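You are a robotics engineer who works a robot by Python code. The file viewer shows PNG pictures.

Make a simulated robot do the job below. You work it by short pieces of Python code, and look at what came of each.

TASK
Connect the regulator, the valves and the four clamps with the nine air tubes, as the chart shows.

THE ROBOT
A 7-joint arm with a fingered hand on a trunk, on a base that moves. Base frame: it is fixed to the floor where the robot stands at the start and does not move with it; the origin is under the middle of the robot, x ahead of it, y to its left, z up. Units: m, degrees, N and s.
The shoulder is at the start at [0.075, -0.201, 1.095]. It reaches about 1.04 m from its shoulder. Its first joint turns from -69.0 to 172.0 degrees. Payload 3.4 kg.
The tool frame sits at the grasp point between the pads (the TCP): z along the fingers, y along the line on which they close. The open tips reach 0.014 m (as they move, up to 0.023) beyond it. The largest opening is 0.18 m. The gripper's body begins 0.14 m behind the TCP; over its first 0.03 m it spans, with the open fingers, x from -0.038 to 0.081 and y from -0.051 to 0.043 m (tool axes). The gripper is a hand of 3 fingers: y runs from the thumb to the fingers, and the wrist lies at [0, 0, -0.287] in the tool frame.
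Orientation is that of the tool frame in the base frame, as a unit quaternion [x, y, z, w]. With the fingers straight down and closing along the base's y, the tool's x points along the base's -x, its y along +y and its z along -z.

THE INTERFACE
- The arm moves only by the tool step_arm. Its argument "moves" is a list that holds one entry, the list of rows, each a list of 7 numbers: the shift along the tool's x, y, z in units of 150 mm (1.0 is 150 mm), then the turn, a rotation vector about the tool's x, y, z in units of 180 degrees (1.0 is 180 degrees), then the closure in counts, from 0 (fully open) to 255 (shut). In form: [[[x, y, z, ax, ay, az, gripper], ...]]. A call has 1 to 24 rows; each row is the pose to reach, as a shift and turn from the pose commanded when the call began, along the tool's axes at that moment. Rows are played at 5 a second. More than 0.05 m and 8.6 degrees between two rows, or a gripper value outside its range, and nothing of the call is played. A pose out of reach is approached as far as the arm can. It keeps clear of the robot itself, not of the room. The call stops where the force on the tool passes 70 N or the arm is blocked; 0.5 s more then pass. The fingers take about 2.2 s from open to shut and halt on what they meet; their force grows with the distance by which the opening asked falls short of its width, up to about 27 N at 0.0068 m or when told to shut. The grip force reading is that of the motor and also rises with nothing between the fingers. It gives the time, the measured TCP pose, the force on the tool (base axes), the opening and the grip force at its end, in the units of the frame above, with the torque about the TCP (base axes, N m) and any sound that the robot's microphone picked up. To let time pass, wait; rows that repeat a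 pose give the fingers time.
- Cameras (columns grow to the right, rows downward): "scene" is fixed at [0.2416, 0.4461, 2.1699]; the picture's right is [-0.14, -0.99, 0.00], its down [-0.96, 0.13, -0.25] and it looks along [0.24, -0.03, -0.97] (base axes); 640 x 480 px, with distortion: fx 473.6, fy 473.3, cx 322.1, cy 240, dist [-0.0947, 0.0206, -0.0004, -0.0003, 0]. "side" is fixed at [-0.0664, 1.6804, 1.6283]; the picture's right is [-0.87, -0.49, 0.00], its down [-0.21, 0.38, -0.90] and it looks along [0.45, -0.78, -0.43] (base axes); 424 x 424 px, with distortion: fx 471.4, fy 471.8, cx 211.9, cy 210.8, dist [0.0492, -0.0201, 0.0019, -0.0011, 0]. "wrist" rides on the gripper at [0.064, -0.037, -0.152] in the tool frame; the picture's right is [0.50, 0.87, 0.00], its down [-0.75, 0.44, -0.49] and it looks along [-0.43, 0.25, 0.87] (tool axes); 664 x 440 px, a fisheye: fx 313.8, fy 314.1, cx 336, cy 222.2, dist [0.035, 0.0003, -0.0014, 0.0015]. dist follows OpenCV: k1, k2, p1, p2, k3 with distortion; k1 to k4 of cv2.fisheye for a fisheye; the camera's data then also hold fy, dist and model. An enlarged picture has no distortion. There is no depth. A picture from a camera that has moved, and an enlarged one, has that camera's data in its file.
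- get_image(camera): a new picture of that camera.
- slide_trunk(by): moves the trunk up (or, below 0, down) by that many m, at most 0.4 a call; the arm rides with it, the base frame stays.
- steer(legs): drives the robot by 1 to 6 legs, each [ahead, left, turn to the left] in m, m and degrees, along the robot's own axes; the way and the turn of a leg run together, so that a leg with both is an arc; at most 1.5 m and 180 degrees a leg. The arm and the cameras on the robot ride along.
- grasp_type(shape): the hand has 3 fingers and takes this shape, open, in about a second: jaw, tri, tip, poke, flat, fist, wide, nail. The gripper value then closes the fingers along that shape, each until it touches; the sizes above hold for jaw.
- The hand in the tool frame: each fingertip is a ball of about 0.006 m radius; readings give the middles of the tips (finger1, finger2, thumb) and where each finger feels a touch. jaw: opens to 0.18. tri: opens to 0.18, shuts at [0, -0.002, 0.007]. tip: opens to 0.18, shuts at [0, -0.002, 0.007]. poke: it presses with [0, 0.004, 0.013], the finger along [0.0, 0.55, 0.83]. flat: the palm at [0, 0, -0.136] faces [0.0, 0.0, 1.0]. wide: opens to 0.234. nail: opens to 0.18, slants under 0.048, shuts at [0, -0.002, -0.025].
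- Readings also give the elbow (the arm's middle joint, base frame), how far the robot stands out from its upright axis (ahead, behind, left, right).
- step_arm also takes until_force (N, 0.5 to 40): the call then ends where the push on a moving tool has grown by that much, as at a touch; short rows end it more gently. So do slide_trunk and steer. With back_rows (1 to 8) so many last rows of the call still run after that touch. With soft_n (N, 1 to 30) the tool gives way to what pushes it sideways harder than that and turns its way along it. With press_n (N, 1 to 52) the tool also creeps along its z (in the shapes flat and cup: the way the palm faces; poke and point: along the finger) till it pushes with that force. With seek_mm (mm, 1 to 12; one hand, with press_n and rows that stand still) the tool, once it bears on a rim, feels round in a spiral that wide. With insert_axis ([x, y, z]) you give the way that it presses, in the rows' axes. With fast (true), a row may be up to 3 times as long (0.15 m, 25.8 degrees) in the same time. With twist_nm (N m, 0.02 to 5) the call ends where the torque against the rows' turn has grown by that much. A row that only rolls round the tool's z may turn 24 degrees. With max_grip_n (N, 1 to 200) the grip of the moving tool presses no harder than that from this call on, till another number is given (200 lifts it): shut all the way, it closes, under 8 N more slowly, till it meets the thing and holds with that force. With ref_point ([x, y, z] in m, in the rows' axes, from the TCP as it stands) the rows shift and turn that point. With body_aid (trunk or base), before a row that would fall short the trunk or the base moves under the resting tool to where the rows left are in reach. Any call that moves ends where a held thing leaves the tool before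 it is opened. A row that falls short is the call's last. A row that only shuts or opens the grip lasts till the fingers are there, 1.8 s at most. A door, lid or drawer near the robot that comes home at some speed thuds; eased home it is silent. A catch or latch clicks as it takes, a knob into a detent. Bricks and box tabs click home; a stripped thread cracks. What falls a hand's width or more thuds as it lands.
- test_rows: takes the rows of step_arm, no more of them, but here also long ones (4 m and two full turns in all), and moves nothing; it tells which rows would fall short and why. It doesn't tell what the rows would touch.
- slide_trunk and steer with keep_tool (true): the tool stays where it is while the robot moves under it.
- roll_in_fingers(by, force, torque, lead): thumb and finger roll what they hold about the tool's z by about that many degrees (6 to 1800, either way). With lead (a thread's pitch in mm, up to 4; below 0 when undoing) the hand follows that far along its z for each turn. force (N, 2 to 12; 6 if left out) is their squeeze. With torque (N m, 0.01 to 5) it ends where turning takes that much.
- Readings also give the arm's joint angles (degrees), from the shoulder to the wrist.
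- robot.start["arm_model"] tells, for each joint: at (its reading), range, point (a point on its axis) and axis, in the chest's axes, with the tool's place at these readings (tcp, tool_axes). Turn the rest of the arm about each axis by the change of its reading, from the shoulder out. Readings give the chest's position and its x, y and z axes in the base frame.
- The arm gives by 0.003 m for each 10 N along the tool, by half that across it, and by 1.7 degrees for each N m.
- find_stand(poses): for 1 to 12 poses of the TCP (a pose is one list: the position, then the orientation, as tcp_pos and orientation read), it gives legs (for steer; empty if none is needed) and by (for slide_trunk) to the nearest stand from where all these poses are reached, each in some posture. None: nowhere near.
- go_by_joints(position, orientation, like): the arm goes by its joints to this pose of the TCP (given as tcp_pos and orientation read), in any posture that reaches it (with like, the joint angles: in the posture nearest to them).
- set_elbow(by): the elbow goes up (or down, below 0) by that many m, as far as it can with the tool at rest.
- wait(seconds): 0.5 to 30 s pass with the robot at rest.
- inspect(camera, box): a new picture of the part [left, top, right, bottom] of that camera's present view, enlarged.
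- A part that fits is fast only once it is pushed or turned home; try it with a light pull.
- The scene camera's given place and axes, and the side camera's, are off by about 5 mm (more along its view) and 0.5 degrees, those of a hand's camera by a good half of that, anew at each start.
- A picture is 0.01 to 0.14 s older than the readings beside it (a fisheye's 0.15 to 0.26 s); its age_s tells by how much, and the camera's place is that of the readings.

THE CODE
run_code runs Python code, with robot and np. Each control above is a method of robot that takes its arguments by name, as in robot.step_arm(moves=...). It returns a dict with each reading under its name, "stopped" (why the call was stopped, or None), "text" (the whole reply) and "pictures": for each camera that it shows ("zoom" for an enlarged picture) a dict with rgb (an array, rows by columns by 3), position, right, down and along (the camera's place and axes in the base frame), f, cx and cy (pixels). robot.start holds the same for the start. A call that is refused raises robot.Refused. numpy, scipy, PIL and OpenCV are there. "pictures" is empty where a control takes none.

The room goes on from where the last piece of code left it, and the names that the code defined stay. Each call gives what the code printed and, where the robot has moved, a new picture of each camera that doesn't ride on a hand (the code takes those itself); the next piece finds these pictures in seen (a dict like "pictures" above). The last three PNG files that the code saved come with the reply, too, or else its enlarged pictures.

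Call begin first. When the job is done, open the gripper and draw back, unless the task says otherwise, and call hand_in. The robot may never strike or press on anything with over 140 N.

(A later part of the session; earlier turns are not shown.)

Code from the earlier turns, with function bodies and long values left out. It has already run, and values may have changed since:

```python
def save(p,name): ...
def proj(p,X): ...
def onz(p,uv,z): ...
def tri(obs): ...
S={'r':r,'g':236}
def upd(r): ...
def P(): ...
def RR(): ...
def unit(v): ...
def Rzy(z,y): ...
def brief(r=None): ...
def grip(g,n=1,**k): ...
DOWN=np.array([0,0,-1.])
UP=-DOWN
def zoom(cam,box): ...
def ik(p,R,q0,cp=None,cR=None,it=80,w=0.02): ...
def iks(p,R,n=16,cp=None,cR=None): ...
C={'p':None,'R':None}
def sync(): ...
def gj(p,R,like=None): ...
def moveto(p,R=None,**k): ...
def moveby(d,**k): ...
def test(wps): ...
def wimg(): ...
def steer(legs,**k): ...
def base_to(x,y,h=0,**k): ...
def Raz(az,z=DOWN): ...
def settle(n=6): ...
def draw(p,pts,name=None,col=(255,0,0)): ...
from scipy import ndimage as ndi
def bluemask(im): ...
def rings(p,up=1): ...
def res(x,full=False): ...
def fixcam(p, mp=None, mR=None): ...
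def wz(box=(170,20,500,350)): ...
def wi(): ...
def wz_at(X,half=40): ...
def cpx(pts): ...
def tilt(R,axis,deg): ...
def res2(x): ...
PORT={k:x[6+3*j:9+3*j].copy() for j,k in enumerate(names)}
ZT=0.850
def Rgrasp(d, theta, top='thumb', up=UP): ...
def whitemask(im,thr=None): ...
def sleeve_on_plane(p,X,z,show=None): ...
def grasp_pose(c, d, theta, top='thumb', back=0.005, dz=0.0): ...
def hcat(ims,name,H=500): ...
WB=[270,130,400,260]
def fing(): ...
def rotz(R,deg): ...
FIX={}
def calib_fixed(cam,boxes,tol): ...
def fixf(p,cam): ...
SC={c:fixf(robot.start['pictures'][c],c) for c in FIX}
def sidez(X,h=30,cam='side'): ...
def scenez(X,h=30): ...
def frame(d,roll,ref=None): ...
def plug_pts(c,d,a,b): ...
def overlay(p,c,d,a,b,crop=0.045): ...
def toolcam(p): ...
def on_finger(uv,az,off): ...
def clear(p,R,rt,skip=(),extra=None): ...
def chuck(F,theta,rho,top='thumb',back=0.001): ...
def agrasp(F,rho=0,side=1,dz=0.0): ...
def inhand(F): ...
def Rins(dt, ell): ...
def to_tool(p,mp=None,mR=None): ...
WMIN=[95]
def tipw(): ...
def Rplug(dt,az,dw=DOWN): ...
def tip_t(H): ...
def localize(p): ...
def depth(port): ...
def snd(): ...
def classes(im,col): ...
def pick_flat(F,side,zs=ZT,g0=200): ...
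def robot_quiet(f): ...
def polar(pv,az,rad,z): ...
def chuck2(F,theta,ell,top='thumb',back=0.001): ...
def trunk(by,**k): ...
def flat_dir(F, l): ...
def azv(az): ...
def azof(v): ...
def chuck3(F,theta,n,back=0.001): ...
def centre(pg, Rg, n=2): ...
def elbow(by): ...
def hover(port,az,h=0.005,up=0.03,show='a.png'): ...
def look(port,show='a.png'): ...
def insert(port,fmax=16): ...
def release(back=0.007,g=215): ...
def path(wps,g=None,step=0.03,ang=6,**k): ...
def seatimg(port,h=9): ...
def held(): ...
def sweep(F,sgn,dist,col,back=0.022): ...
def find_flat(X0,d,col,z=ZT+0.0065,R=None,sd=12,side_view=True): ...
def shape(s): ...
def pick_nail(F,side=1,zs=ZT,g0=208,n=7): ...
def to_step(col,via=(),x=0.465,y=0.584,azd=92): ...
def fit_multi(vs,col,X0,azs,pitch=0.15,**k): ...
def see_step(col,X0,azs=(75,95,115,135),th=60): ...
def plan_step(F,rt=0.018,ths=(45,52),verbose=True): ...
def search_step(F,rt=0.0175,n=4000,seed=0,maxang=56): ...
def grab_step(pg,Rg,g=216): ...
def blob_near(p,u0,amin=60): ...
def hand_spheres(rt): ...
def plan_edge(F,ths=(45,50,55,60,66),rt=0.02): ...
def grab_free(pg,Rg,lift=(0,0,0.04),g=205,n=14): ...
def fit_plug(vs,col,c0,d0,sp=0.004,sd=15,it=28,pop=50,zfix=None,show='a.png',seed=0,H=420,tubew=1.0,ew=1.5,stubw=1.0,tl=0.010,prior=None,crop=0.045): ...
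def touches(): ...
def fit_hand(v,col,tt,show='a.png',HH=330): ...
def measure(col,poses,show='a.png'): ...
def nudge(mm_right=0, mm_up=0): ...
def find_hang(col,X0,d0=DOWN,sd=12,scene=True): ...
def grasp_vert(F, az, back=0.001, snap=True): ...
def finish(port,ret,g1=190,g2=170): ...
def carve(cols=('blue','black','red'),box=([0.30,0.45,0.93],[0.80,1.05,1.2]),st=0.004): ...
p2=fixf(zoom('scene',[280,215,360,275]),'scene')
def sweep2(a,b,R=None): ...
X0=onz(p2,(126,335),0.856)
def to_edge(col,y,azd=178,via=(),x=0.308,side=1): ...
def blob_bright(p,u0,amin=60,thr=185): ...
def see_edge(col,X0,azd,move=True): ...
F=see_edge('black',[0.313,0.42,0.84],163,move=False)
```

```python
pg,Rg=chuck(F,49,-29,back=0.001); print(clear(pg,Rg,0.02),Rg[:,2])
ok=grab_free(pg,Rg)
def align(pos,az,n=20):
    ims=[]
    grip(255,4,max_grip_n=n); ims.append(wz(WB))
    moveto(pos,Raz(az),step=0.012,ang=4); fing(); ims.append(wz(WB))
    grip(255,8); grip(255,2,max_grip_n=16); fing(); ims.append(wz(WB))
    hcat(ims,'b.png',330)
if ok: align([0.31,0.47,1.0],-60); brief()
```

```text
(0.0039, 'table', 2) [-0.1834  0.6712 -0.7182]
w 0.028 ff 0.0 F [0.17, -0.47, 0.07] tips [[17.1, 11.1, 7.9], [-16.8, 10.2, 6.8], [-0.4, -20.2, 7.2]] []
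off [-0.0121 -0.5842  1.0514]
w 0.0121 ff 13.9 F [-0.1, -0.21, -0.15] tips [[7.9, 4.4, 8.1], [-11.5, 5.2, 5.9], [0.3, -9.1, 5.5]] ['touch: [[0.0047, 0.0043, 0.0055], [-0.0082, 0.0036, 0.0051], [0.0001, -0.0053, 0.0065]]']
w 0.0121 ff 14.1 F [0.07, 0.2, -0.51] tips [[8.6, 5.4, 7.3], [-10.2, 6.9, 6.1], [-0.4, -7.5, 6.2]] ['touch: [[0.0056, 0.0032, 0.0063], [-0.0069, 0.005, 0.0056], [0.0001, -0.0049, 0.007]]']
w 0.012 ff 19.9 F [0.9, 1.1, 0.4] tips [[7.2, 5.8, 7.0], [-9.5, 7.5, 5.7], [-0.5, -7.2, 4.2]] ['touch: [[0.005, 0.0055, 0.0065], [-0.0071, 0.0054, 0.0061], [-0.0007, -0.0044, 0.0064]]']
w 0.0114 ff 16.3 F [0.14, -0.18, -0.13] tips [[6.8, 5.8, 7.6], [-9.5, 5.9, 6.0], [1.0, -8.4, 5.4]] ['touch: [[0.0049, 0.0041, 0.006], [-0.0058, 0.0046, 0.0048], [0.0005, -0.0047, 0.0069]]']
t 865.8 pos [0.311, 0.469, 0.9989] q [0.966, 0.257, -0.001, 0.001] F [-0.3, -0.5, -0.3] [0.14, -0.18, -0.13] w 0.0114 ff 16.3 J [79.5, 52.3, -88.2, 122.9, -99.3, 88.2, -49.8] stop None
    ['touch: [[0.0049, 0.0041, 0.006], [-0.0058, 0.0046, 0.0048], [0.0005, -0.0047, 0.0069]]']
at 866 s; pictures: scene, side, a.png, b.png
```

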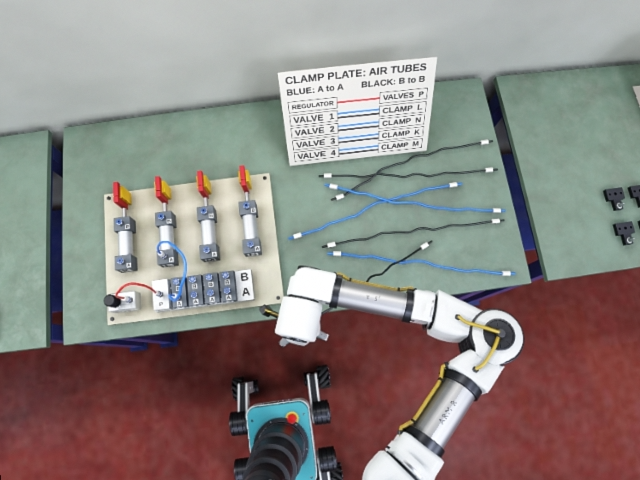

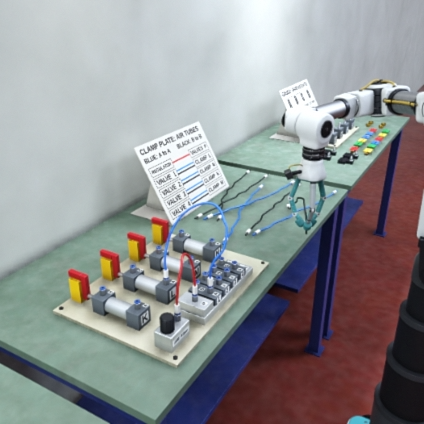

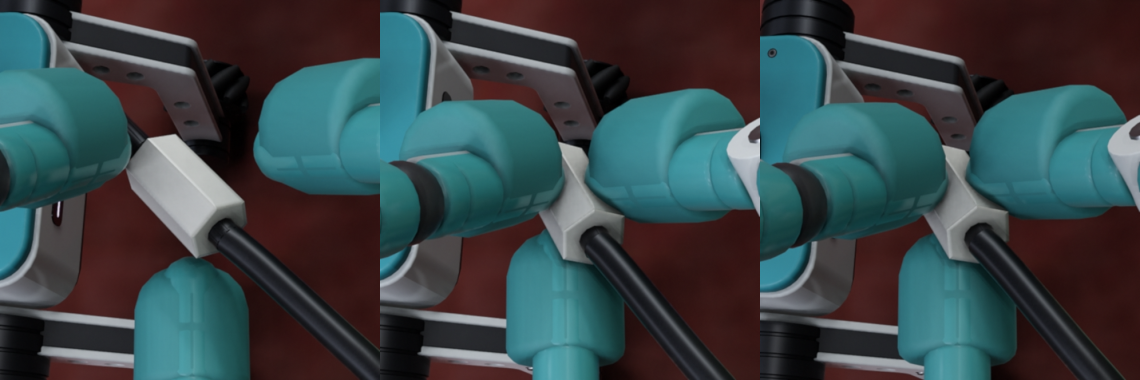

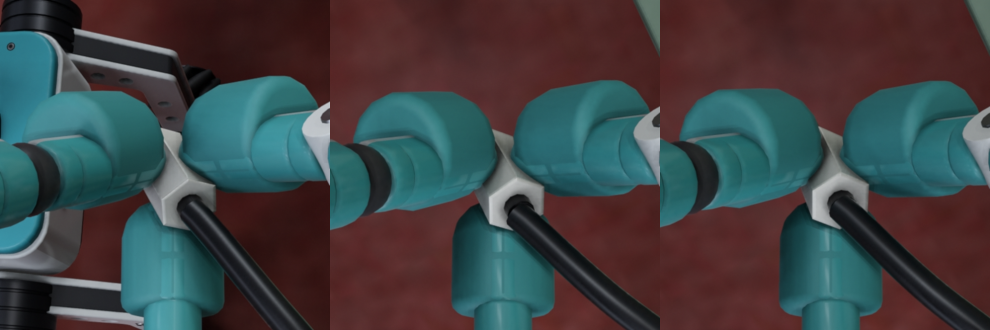

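```python
wps=[([0.38,0.38,1.12],Raz(-60)),([0.44,0.27,1.29],Raz(-65))]
print(test(wps))
r=path(wps,step=0.015,ang=5); settle(); brief(); s1=sidez([0.44,0.2,1.0],75)
r=path([([0.28,0.40,1.29],Raz(-95))],step=0.015,ang=5); settle(); brief()
hcat([s1,sidez([0.35,0.3,1.0],75)],'a.png',424)
```

```text
every row is in reach
fingertips at the last pose, as now bent (base frame): [[0.45, 0.27, 1.284], [0.435, 0.262, 1.285], [0.437, 0.28, 1.284]]
t 875.6 pos [0.4396, 0.2716, 1.2914] q [0.976, 0.217, -0.001, 0.001] F [-0.4, -0.6, -0.7] [0.14, -0.06, -0.58] w 0.0115 ff 16.3 J [115.9, 60.3, -91.8, 86.1, -78.6, 111.3, -87.9] stop None
    ['touch: [[0.0053, 0.0015, 0.0066], [-0.0052, 0.003, 0.0047], [-0.0003, -0.0057, 0.0067]]']
t 879.7 pos [0.2799, 0.4014, 1.289] q [0.999, -0.043, -0.002, 0.001] F [-0.2, 0.0, 0.0] [0.12, 0.37, -0.01] w 0.0125 ff 16.1 J [121.9, 60.7, -89.8, 117.9, -62.6, 107.0, -24.4] stop None
    ['touch: [[0.0047, 0.0015, 0.0063], [-0.0055, 0.003, 0.0057], [0.0, -0.0064, 0.0059]]']
at 880 s; pictures: scene, side, a.png
```

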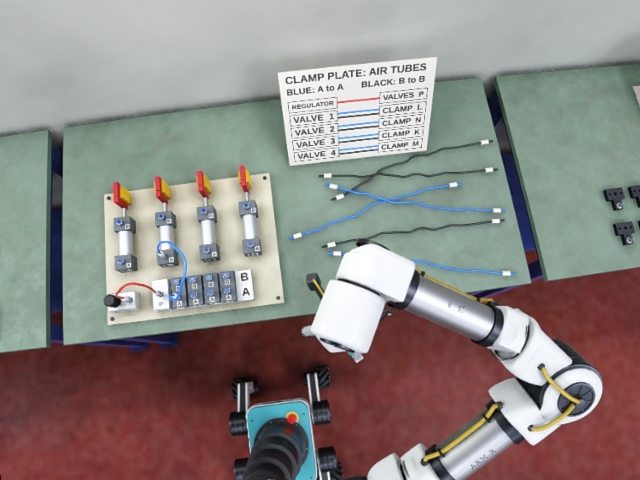

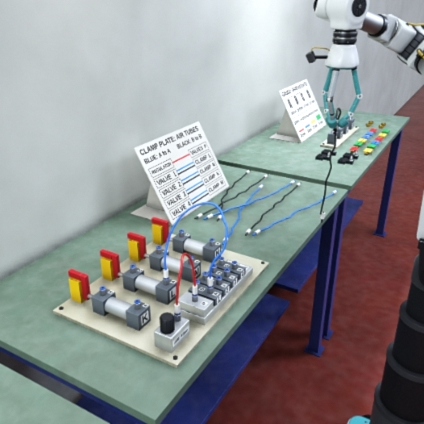

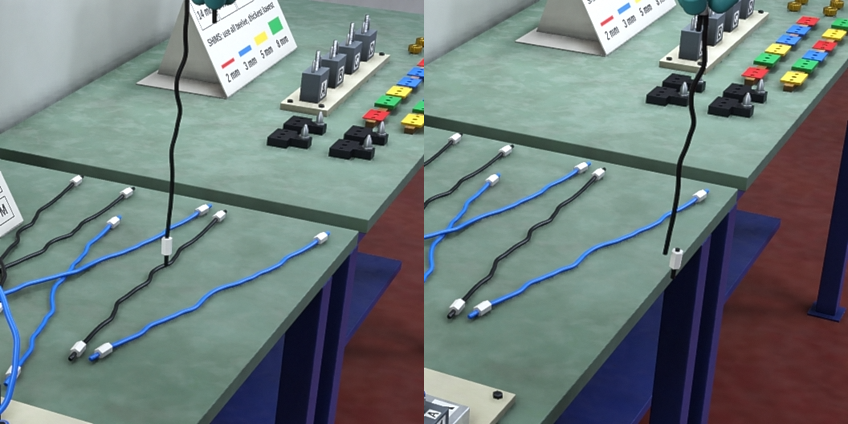

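```python
s0=sidez([0.3,0.3,0.95],40)
r=upd(robot.wait(seconds=4)); fing()
s1=sidez([0.3,0.3,0.95],40)
hcat([s0,s1,wi()],'a.png',424)
```

```text
w 0.0121 ff 16.1 F [-0.12, -0.07, -0.03] tips [[8.1, 5.6, 5.8], [-8.8, 6.7, 5.6], [0.0, -8.8, 6.0]] ['touch: [[0.0043, 0.0028, 0.0063], [-0.0063, 0.0042, 0.006], [-0.0002, -0.005, 0.0059]]']
at 887 s; pictures: scene, side, a.png
```

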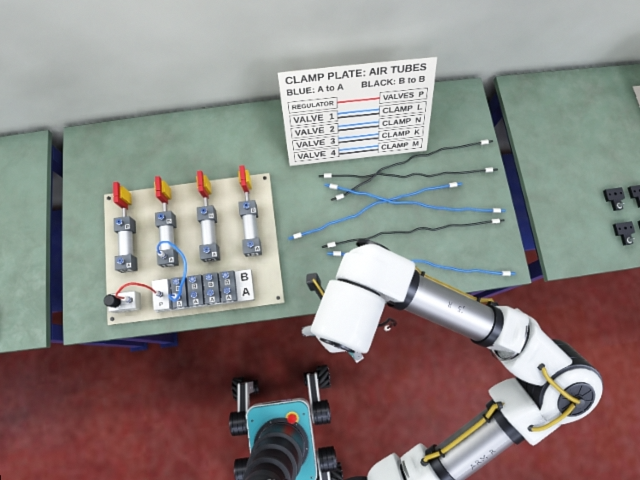

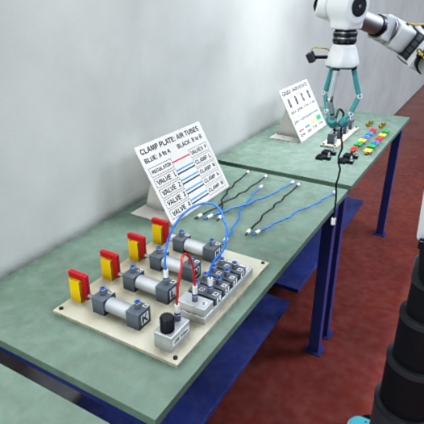

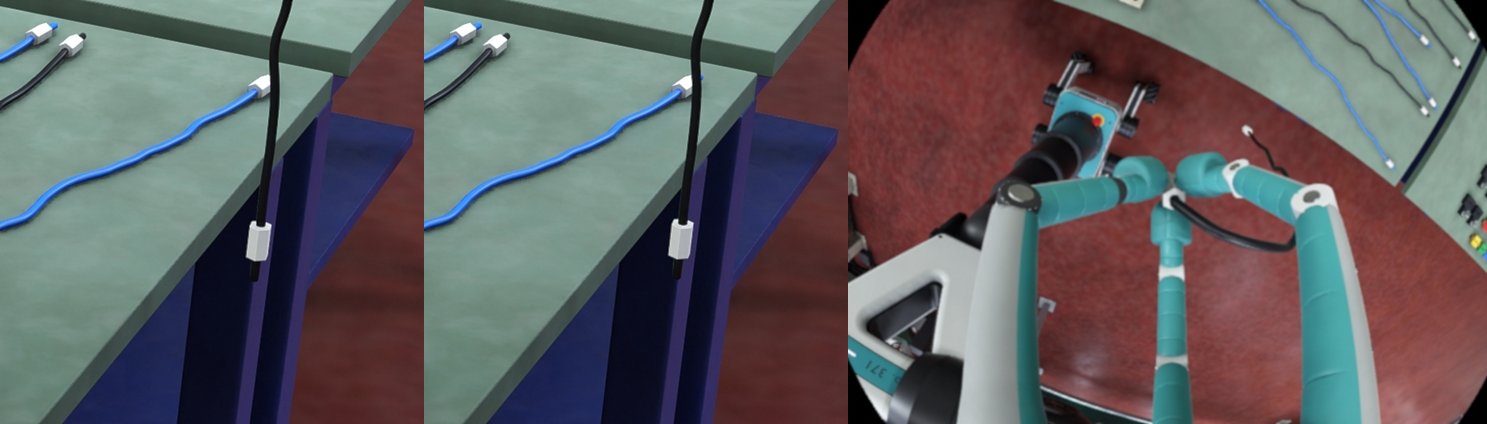

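```python
r=moveto([0.29,0.45,1.02],Raz(-110),step=0.015,ang=5)
r=base_to(-0.05,0.82); settle(12); sync(); r=grip(255,2,max_grip_n=14); brief()
H=measure('black',[([0.35,0.64,0.99],-100),([0.37,0.64,0.99],-145)])
```

```text
t 900.8 pos [0.2901, 0.6513, 1.0202] q [0.985, -0.174, -0.001, 0.0] F [0.8, 0.0, -0.1] [-0.12, 0.09, -0.23] w 0.0122 ff 14.0 J [98.0, 55.6, -106.6, 127.3, -92.8, 79.4, 0.6] stop None
    ['touch: [[0.0049, 0.0019, 0.0061], [-0.0057, 0.0027, 0.0044], [-0.0003, -0.0057, 0.0069]]']
c [-1.4726 -0.2048  9.6605] d [-0.0734 -0.1727  0.9822] tilt 11 tip [-3.4548 -4.8683 36.1808] contacts [-0.4333 -0.2333  6.1667]
w 0.0128 ff 13.7 F [0.46, 0.09, -0.05] tips [[8.1, 3.5, 5.8], [-10.6, 4.1, 5.7], [-0.5, -9.8, 5.8]] ['touch: [[0.0051, 0.0031, 0.0064], [-0.0056, 0.0024, 0.0066], [-0.0004, -0.0062, 0.0057]]']
at 907 s; pictures: scene, side, a.png
```

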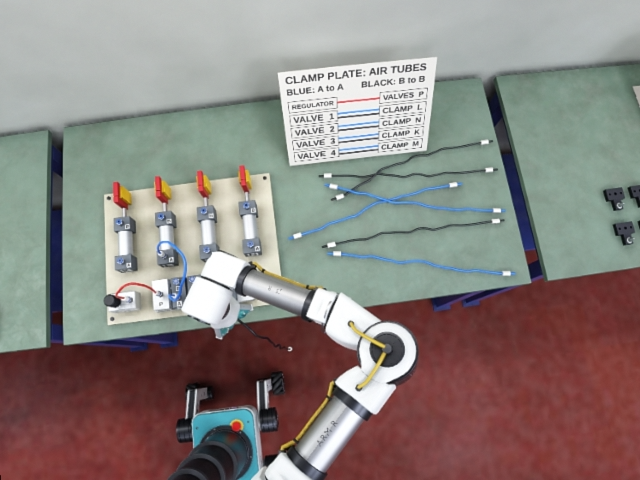

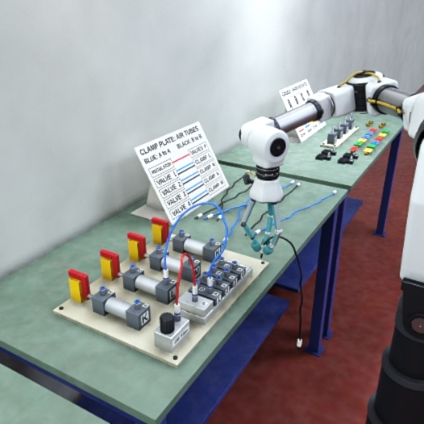

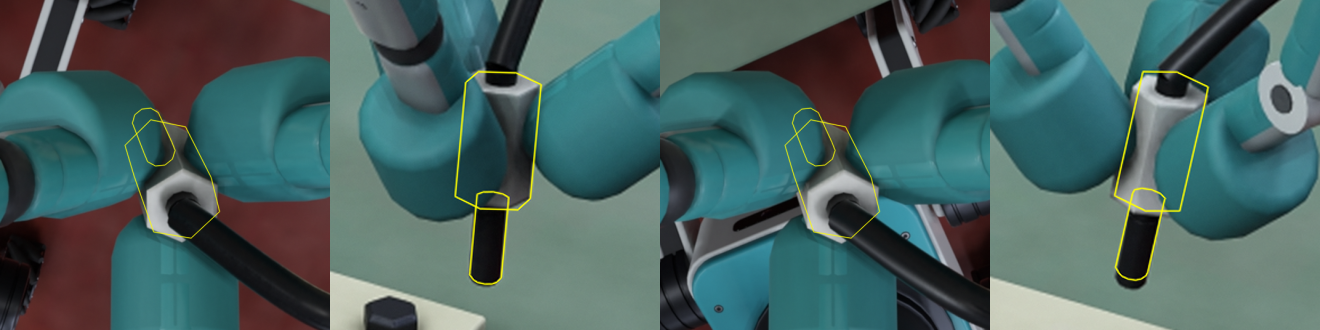

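```python
def glide(pts,az,h=0.018,uf=4):
    # carry the stub's tip along these xy points, h over the fittings
    Ri=Rplug(H['d'],az)
    return path([(np.r_[q[:2],q[2] if len(q)>2 else 0.928+h]-Ri@tip_t(H),Ri) for q in pts],step=0.008,ang=4,until_force=uf)
port='1B'
r=glide([[0.44,0.64],[0.485,0.67],[0.492,0.73]],-150); s1=sidez([0.5,0.78,1.02],62)
r=glide([[0.492,0.77],PORT[port][:2]],-150); fing(); s2=sidez([0.5,0.78,1.02],62)
hcat([s1,s2,wi()],'b.png',424)
if not r['stopped']: a,b=hover(port,-150,up=0)
```

```text
w 0.013 ff 13.7 F [0.2, -0.6, -0.8] tips [[8.0, 4.8, 6.6], [-10.5, 5.5, 6.7], [0.3, -8.6, 5.4]] ['touch: [[0.0046, 0.0033, 0.0059], [-0.006, 0.0034, 0.0065], [0.0005, -0.0035, 0.0063]]']
clear (0.0194, 'f1A', 15)
seen 6 offset [ 0.0057  1.6207 -1.081 ] [-1.1358  1.0284 -1.2688]
w 0.0125 ff 13.4 F [-0.03, -0.2, -0.3] tips [[7.6, 4.8, 7.3], [-8.4, 6.1, 5.3], [-0.2, -7.9, 5.5]] ['touch: [[0.0046, 0.0026, 0.0064], [-0.0064, 0.0042, 0.0063], [0.0007, -0.0059, 0.0061]]']
at 927 s; pictures: scene, side, b.png, a.png
```

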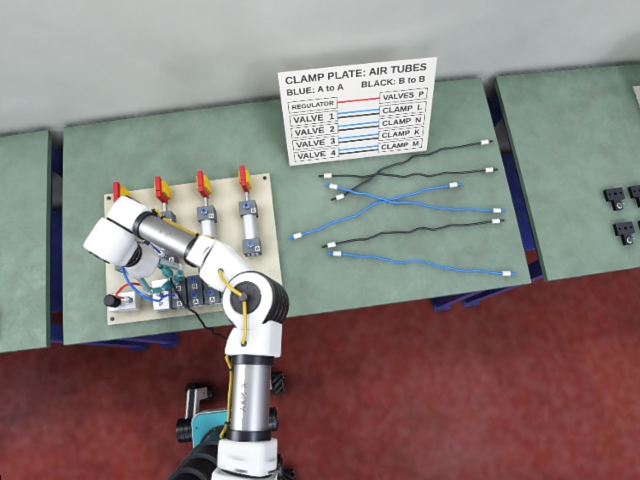

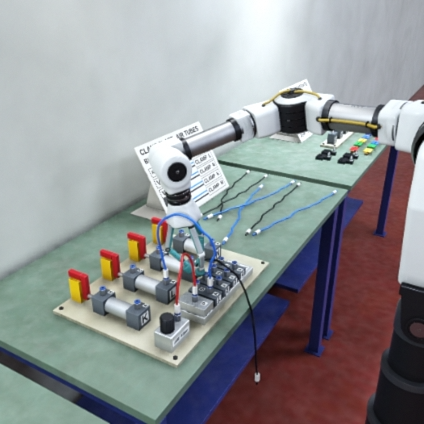

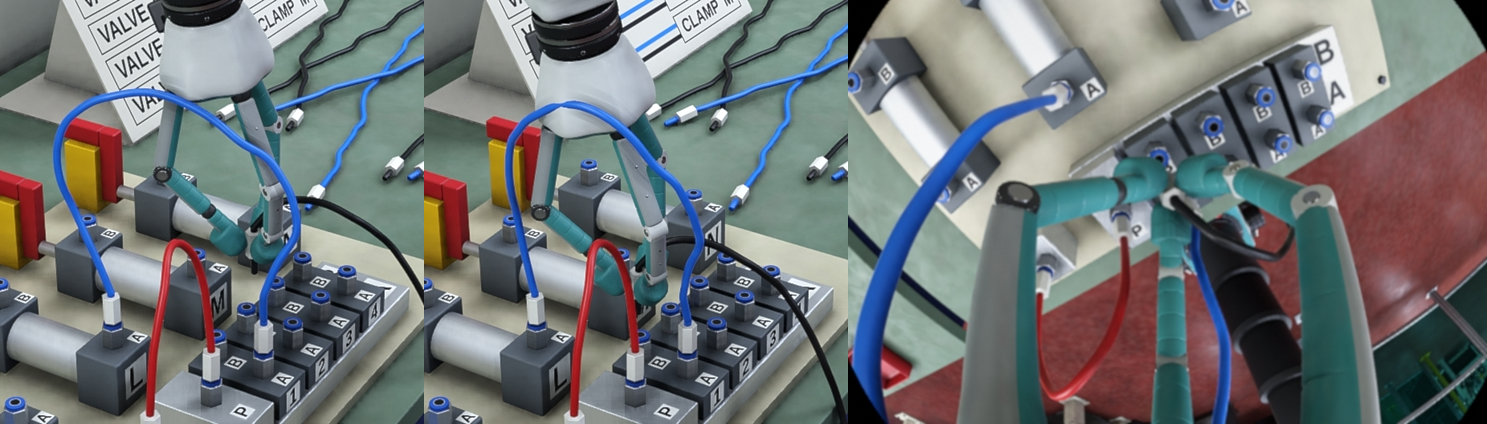

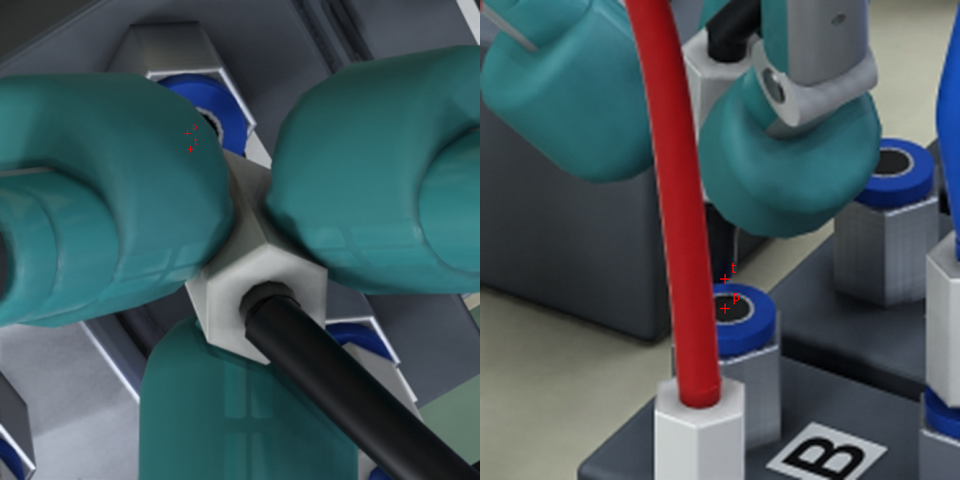

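```python
def nudge_w(e):
    # the stub's tip really lies e (mm, base axes) from the estimate
    e=np.array(e,float)/1000; H['c']=H['c']+C['R'].T@e; moveby(-e,step=0.002); settle()
SR=unit([*FIX['side'][1][:2,0],0])
nudge_w(-1.5*SR)
a,b=look(port,'b.png')
finish(port,[[0.0,0,0.04],[0.02,-0.03,0.04],[0.02,-0.06,0.05]])
```

```text
RIM? [(2.5, np.float64(-0.8), [-0.1, 0.1, 3.8], 0.0127)]
w 0.0122 ff 13.7 F [-0.4, 1.3, 0.4] tips [[6.4, 5.0, 6.7], [-10.4, 5.8, 6.1], [0.1, -8.7, 5.0]] ['touch: [[0.0041, 0.0038, 0.0059], [-0.0065, 0.004, 0.0058], [0.0004, -0.0047, 0.0063]]']
at 935 s; pictures: scene, side, b.png, a.png
```

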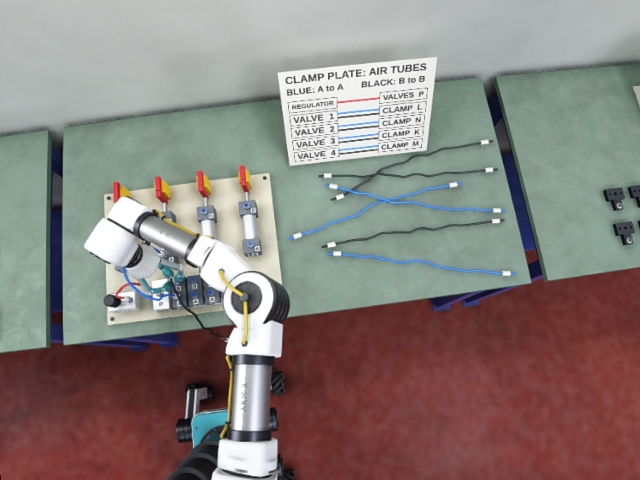

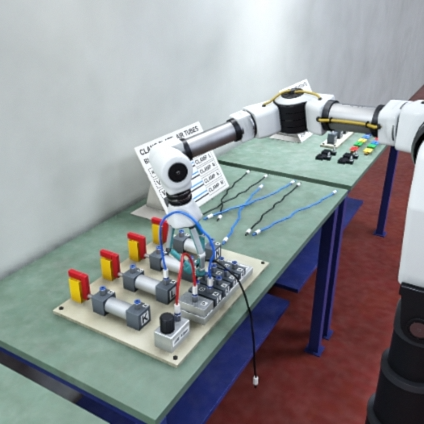

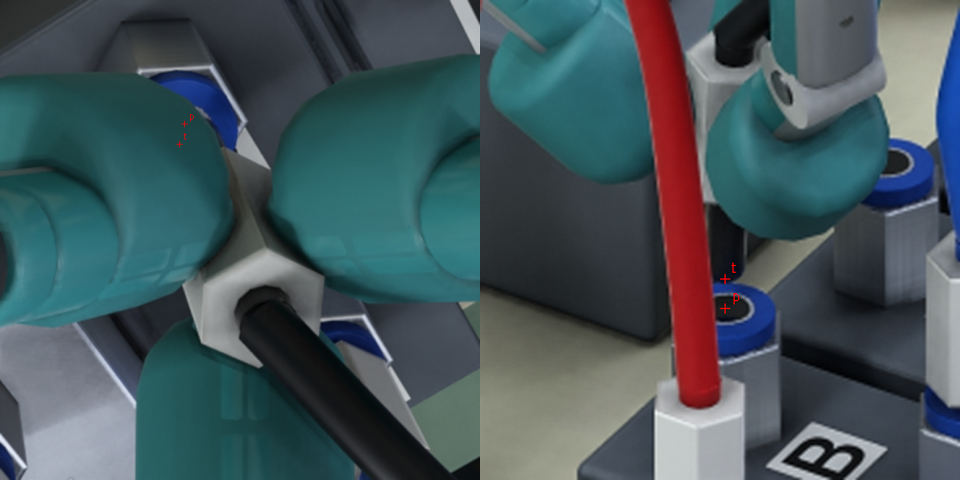

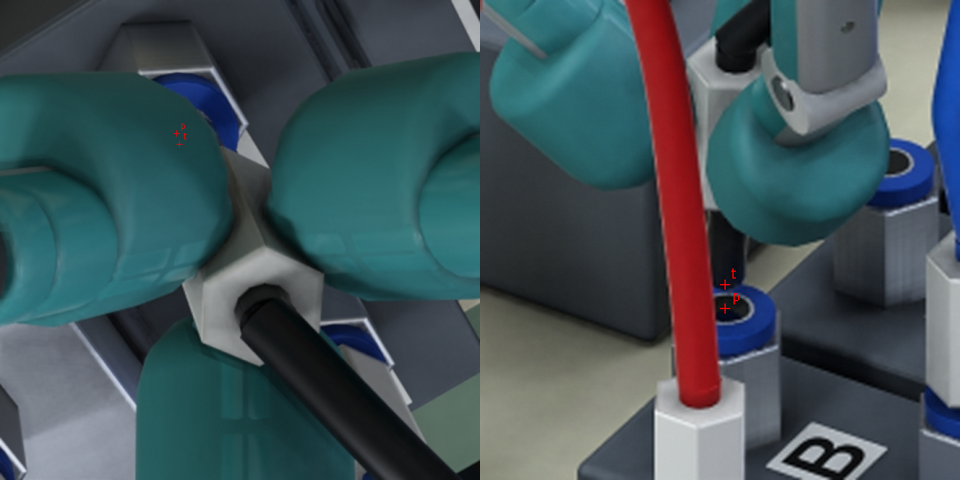

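```python
SA=unit([*(PORT[port]-FIX['side'][0])[:2],0])
nudge_w(2.0*SA)
finish(port,[[0.0,0,0.04],[0.02,-0.03,0.04],[0.02,-0.06,0.05]])
```

```text
(2.5, np.float64(2.8), [0.0, 0.1, 1.4], 0.0117)
(5, np.float64(2.8), [0.7, 0.3, 2.9], 0.012)
(10, np.float64(7.2), [1.4, 0.2, 6.7], 0.012)
(15, np.float64(9.2), [1.6, -0.3, 12.0], 0.0123)
(19, np.float64(15.3), [1.2, -1.1, 9.5], 0.0123)
(21, np.float64(16.3), [1.8, -0.2, 11.7], 0.0123)
(22.5, np.float64(17.0), [1.8, -0.7, 15.2], 0.0124)
(24, np.float64(17.3), [0.7, -1.2, 17.6], 0.0126)
released at [1.54, -0.07, 4.76]
w 0.0273 ff 0.0 F [0.15, -0.07, 0.39] tips [[16.2, 10.2, 7.2], [-17.5, 10.0, 7.6], [0.1, -19.0, 7.0]] []
STOP stopped in row 5: the force on the tool changed by as much as was asked; the commanded pos [0.4887 0.7955 0.993 ] [0.9, 0.3, 0.2]
at 964 s; pictures: scene, side, a.png
```

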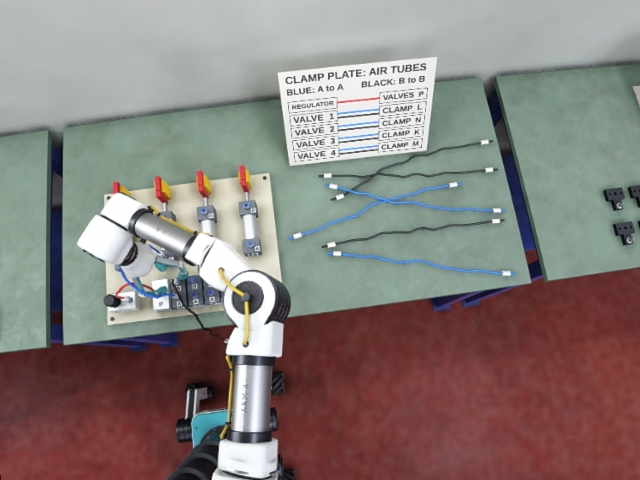

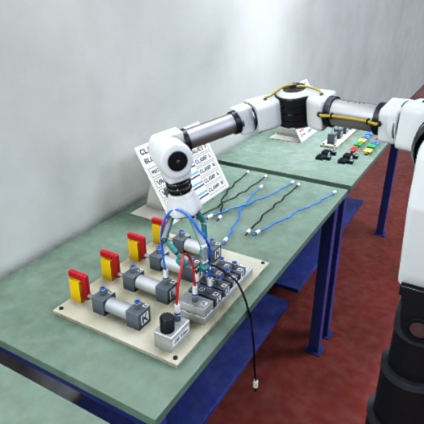

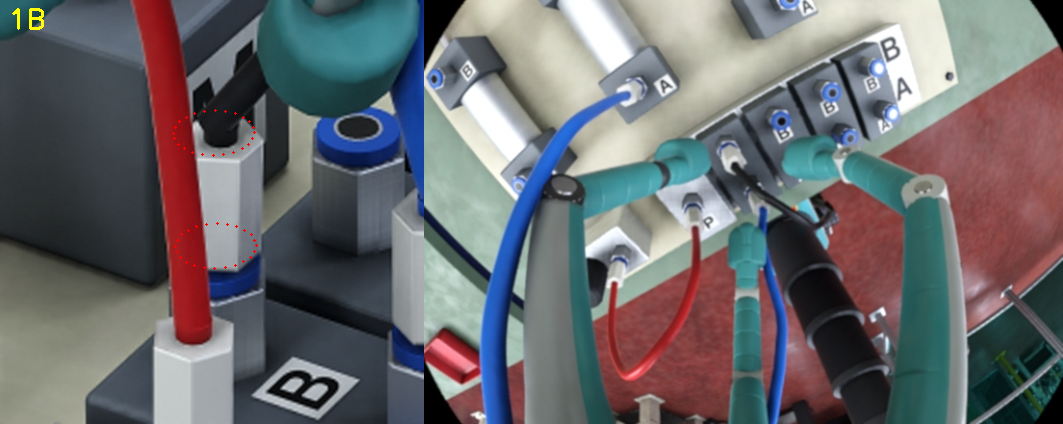

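```python
r=moveby([0.0,-0.01,0.03],g=190,step=0.008,until_force=3.5)
r=moveby([0.01,-0.10,0.04],step=0.01,until_force=3.5)
r=moveto([0.36,0.56,1.08],Raz(-200),g=150,step=0.02,ang=6)
r=base_to(-0.22,0.82); settle(10); sync()
def hang_guess():
    pass
r=moveto([0.2,0.6,0.95],tilt(Raz(-250),[0,1,0],-15),step=0.02); settle(); brief()
hcat([sidez([0.45,0.75,0.85],110),scenez([0.45,0.75,0.85],90)],'a.png',480)
```

```text
STOP stopped in row 2: the force on the tool changed by as much as was asked; the commanded pos [0.4886 0.7964 0.9943] [-0.1, 0.2, -2.8]
STOP stopped in row 2: the force on the tool changed by as much as was asked; the commanded pos [0.4886 0.786  0.9972] [-0.4, 0.0, -4.8]
t 975.0 pos [0.1987, 0.6, 0.9508] q [-0.173, 0.977, -0.02, 0.126] F [0.9, -0.4, 0.2] [0.03, -0.35, -0.25] w 0.0744 ff 0.0 J [84.1, 63.3, -102.5, 124.4, -116.5, 70.3, 136.1] stop None
at 975 s; pictures: scene, side, a.png
```

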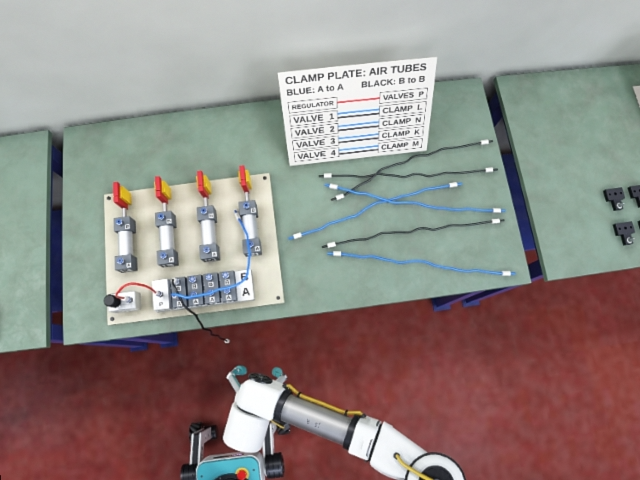

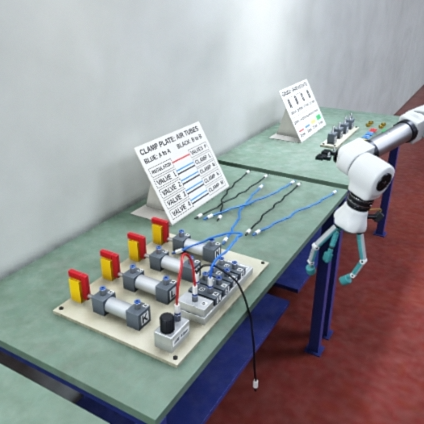

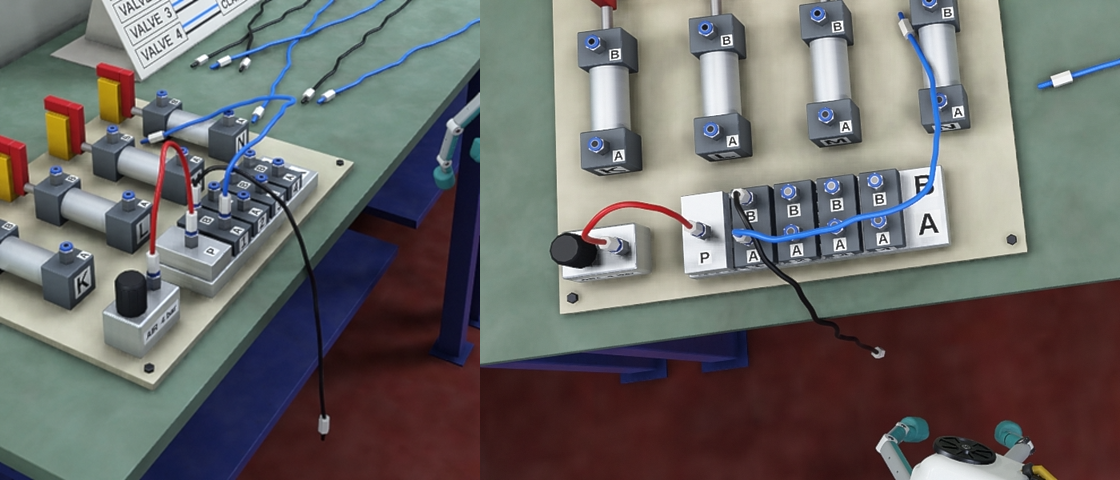

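```python
class Halt(Exception): pass
def must(r):
    if r['stopped'] or r.get('short'): raise Halt(r['stopped'] or 'short')
    return r
X0=onz(SC['scene'],(241,216),0.92); print(X0)
hcat([seatimg('1A'),seatimg('1B'),seatimg('P'),seatimg('R')],'a.png',330)
hcat([sidez(X0,22),scenez(X0,22)],'b.png',480)
```

```text
[0.6478 0.6015 0.92  ]
at 975 s; pictures: a.png, b.png
```

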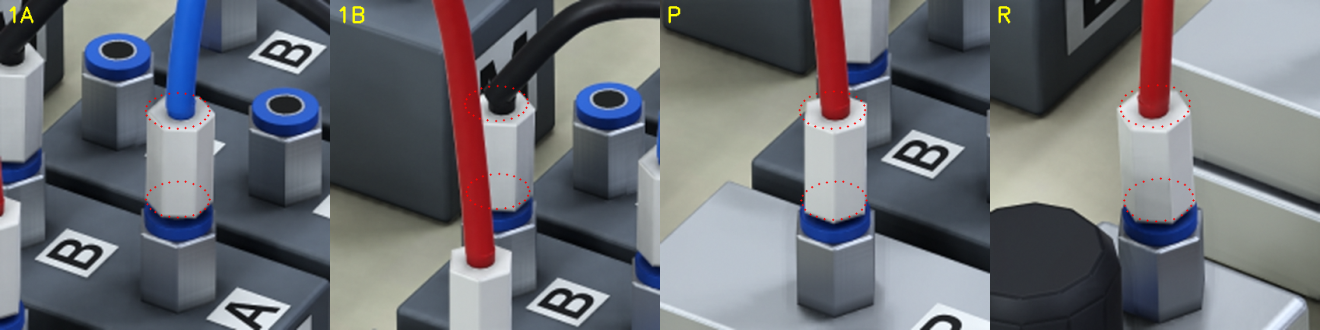

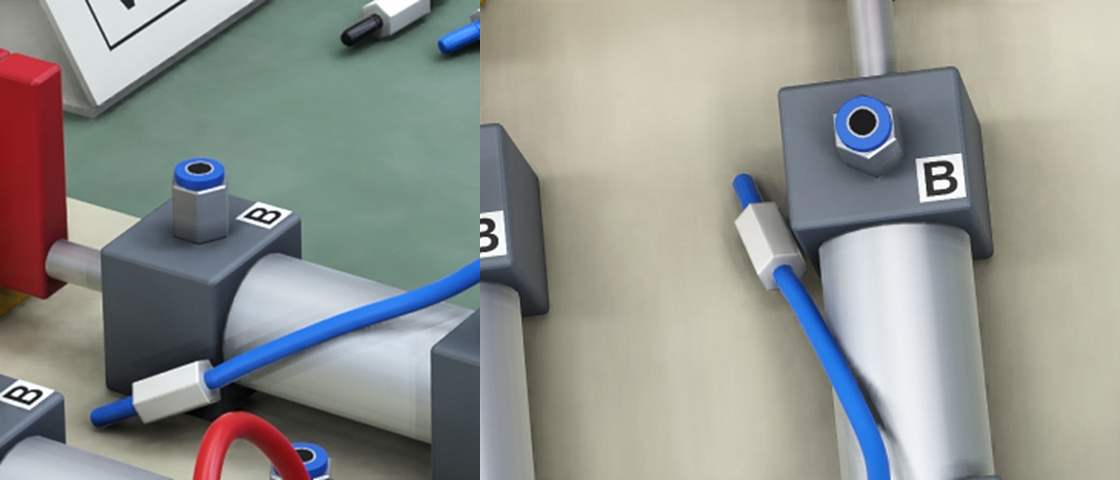

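```python
a=scenez([0.53,0.68,0.95],50); b=sidez([0.53,0.68,0.95],50)
def curve_mask(p,col):
    T=classes(p['rgb'],col)[1]; return T
def trace(a,b,col,start,d0,n=60,st=0.008):
    Ds=[]
    for p in (a,b):
        T=curve_mask(p,col); Ds.append(ndi.distance_transform_edt(~T)-np.minimum(ndi.distance_transform_edt(T),4))
    rng=np.random.default_rng(0); beams=[(0,[np.array(start,float)],unit(d0))]
    for i in range(n):
        new=[]
        for c,pts,d in beams:
            dd=d+rng.normal(0,0.22,(60,3)); dd/=np.linalg.norm(dd,axis=1)[:,None]; X=pts[-1]+st*dd; cost=c+25*(1-dd@d)
            for p,D in zip((a,b),Ds):
                u=proj(p,X); cost=cost+np.minimum(ndi.map_coordinates(D,[u[:,1],u[:,0]],order=1,mode='nearest'),8)*0.5
            for j in np.argsort(cost)[:4]: new.append((cost[j],pts+[X[j]],dd[j]))
        beams=sorted(new,key=lambda t:t[0])[:30]
    return np.array(beams[0][1])
cur=trace(a,b,'blue',PORT['1A']+[0,0,0.025],[0,-0.1,1],n=56)
print(cur[::4].round(3))
hcat([draw(p,{i:x for i,x in list(enumerate(cur))[::4]}) for p in (a,b)],'a.png',520)
```

```text
[[0.447 0.796 0.95 ]
 [0.444 0.791 0.982]
 [0.435 0.778 1.009]
 [0.433 0.759 1.035]
 [0.422 0.739 1.057]
 [0.415 0.72  1.082]
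 [0.414 0.699 1.105]
 [0.408 0.676 1.125]
 [0.415 0.645 1.132]
 [0.419 0.614 1.128]
 [0.427 0.585 1.134]
 [0.447 0.57  1.153]
 [0.459 0.562 1.179]
 [0.462 0.557 1.211]
 [0.465 0.551 1.242]]
at 975 s; pictures: a.png
```

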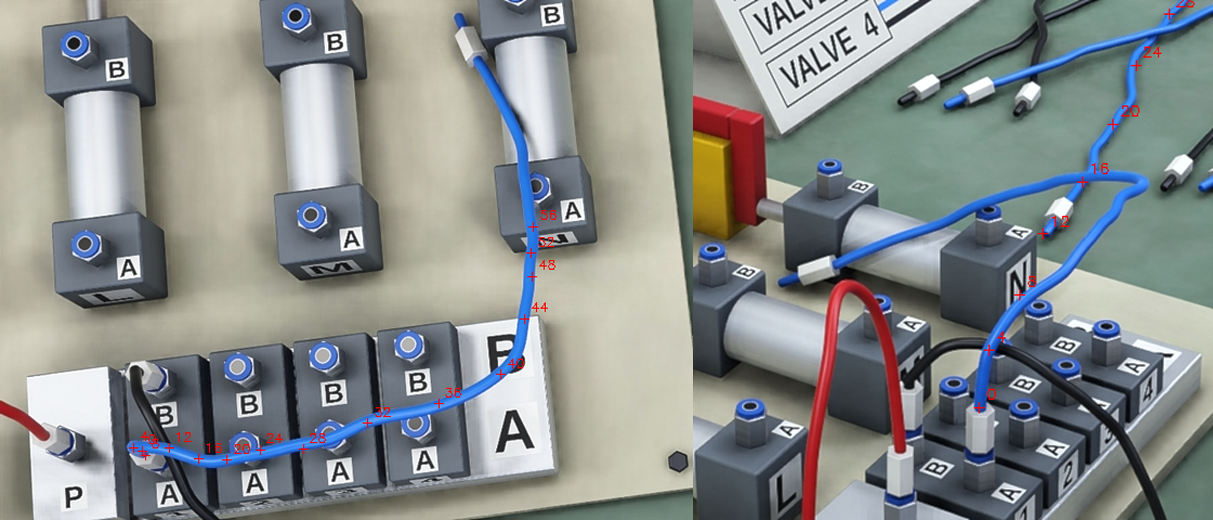

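```python
def match(a,pa,b,pb):
    pb=np.array(pb,float); dense=np.vstack([np.linspace(pb[i],pb[i+1],30) for i in range(len(pb)-1)]); out=[]
    for q in pa:
        rs=[tri([(a,q),(b,u)]) for u in dense[::2]]; j=int(np.argmin([r[1][0] for r in rs])); out.append(np.r_[rs[j][0],rs[j][1][0]*1000])
    return np.array(out)
ka=480/520;kb=424/520
pa_=np.array([(478,60),(505,105),(521,140),(527,180),(532,230),(530,280),(524,320),(514,360)])*ka
pb_=(np.array([(835,265),(880,245),(935,225),(980,204),(1030,187),(1080,178),(1125,176),(1142,183)])-[693,0])*kb
M=match(a,pa_,b,pb_);print(M)
```

```text
[[0.6527 0.6138 0.8794 0.0163]
 [0.6187 0.5992 0.8995 0.1991]
 [0.5936 0.5909 0.9134 0.1779]
 [0.5651 0.5876 0.9338 0.2923]
 [0.533  0.5857 0.9525 0.3557]
 [0.5042 0.5882 0.966  0.2329]
 [0.4817 0.5921 0.9754 0.1336]
 [0.461  0.5986 0.9816 0.0932]]
at 975 s; pictures: none, as the robot has not moved
```

```python
must(moveto([0.30,0.55,1.08],Raz(-170),step=0.02,ang=6))
r=base_to(-0.1,0.82); settle(10); sync()
Xt=np.array([0.506,0.588,0.965]); dtb=unit([0.91,-0.08,-0.38])
Rt=Rzy(unit(DOWN*0.97+np.array([-0.24,0,0])),np.cross(dtb,UP)*[1,1,0]); print(azof(Rt[:,1]))
pt=Xt+0.002*Rt[:,1]-0.004*Rt[:,2]; print(clear(pt,Rt,0.022))
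must(moveto([0.46,0.54,1.08],Rt,g=205,step=0.02)); must(moveto(pt-0.04*Rt[:,2],Rt,step=0.015)); centre(pt-0.04*Rt[:,2],Rt,1)
i0=draw(wz([250,110,420,280]),{'x':Xt})
must(moveto(pt,Rt,step=0.006,until_force=3.5)); settle(); i1=wz(WB)
r=grip(255,4,max_grip_n=8); fing(); i2=wz(WB)
hcat([i0,i1,i2],'a.png',380)
```

```text
-94.7
(0.0372, 'fNA', 1)
w 0.0 ff 8.1 F [0.04, 0.03, 0.03] tips [[8.7, 6.0, 8.1], [-7.5, 5.7, 7.7], [0.2, -6.5, 7.8]] []
at 992 s; pictures: scene, side, a.png
```

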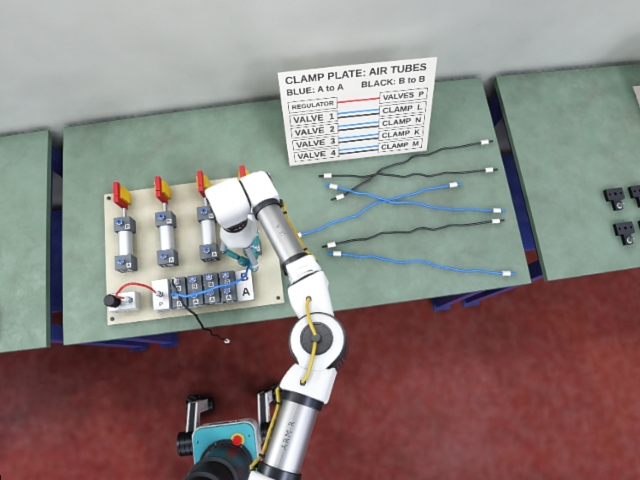

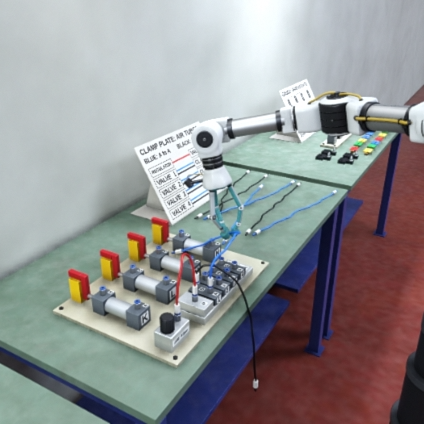

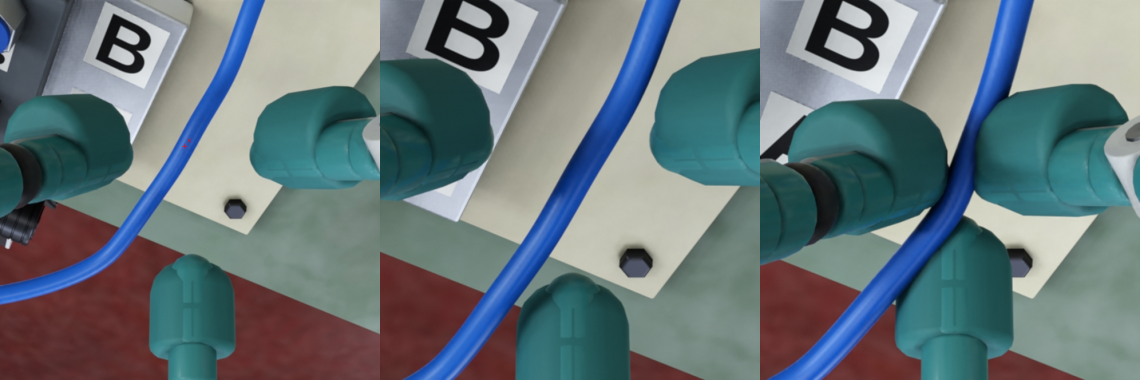

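```python
must(path([([0.495,0.62,1.09],Raz(-100))],step=0.008,until_force=3.5)); s1=sidez([0.5,0.68,1.0],70); fing()
must(path([([0.36,0.62,1.09],Raz(-170)),([0.27,0.70,1.06],Raz(-215))],step=0.012,ang=5,until_force=3.5)); s2=sidez([0.35,0.72,0.95],90)
r=base_to(-0.22,0.95,keep_tool=True); settle(8); sync()
must(path([([0.27,0.86,1.0],Raz(-270)),([0.28,0.89,0.90],Raz(-280))],step=0.012,ang=5,until_force=3.5)); brief()
r=grip(190,2)
must(moveby([-0.03,0,0.07],step=0.01,until_force=3.5)); r=upd(robot.wait(seconds=3))
hcat([s1,s2,sidez([0.35,0.82,0.8],100)],'a.png',424)
```

```text
w 0.0 ff 7.8 F [-0.5, 0.4, 0.1] tips [[8.7, 6.0, 8.1], [-7.1, 5.1, 6.9], [0.0, -5.7, 8.1]] []
t 1025.7 pos [0.2816, 0.8917, 0.9013] q [0.086, 0.996, 0.002, -0.001] F [0.4, -0.2, -0.1]  w 0.0 ff 8.2 J [75.9, 29.9, -98.5, 88.1, -102.3, 74.2, 160.1] stop None
at 1034 s; pictures: scene, side, a.png
```

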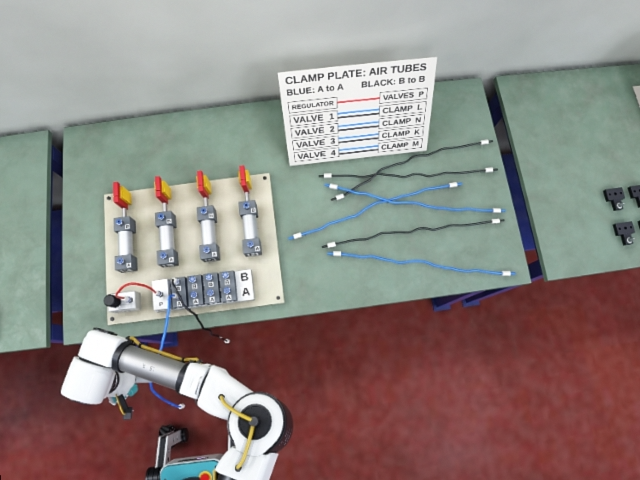

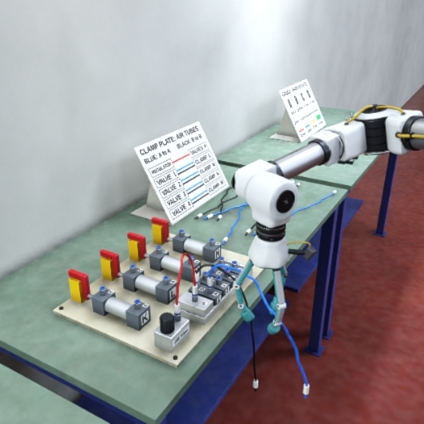

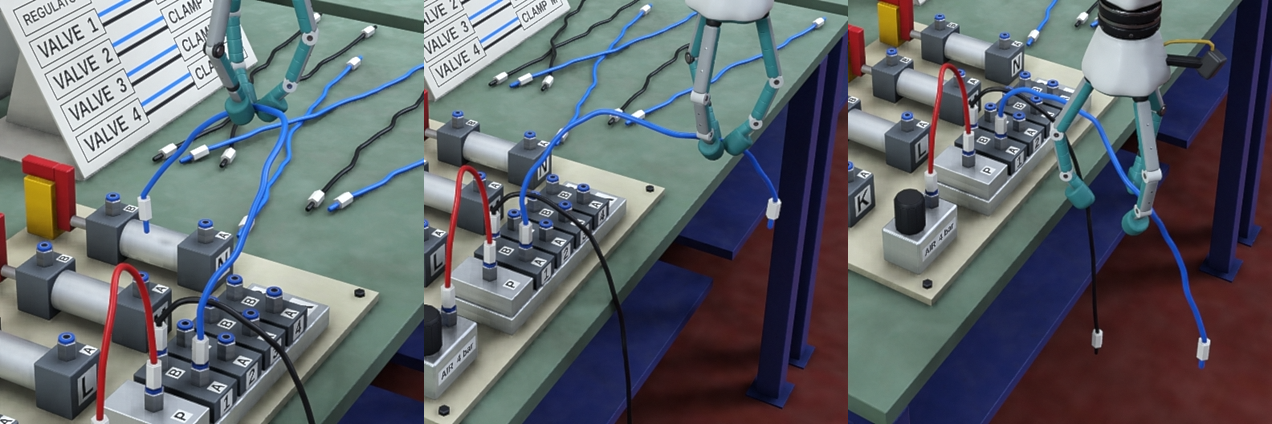

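```python
save(wi(),'a.png'); print(P(),azof(RR()[:,1]))
```

```text
[0.2502 0.8911 0.9701] 80.1
at 1034 s; pictures: a.png
```

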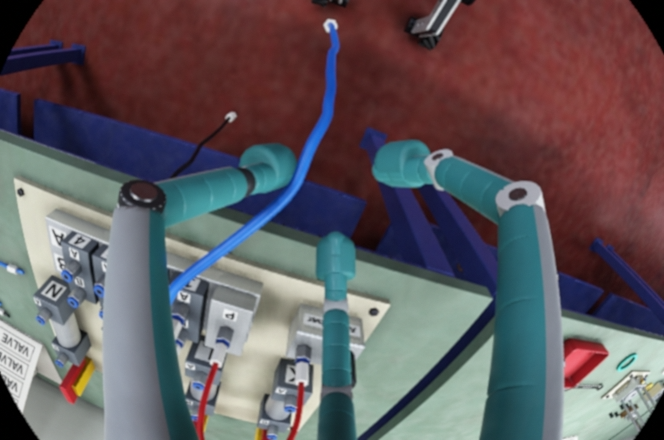

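```python
must(path([([0.27,0.95,0.90],C['R']),([0.275,0.93,0.80],C['R'])],step=0.01,until_force=3.5))
r=grip(110,2); i1=wi()
must(moveby([-0.09,0,0.03],step=0.01,until_force=3.5)); r=upd(robot.wait(seconds=3))
hcat([i1,wi(),sidez([0.35,0.82,0.75],100)],'a.png',400)
```

```text
at 1051 s; pictures: scene, side, a.png
```

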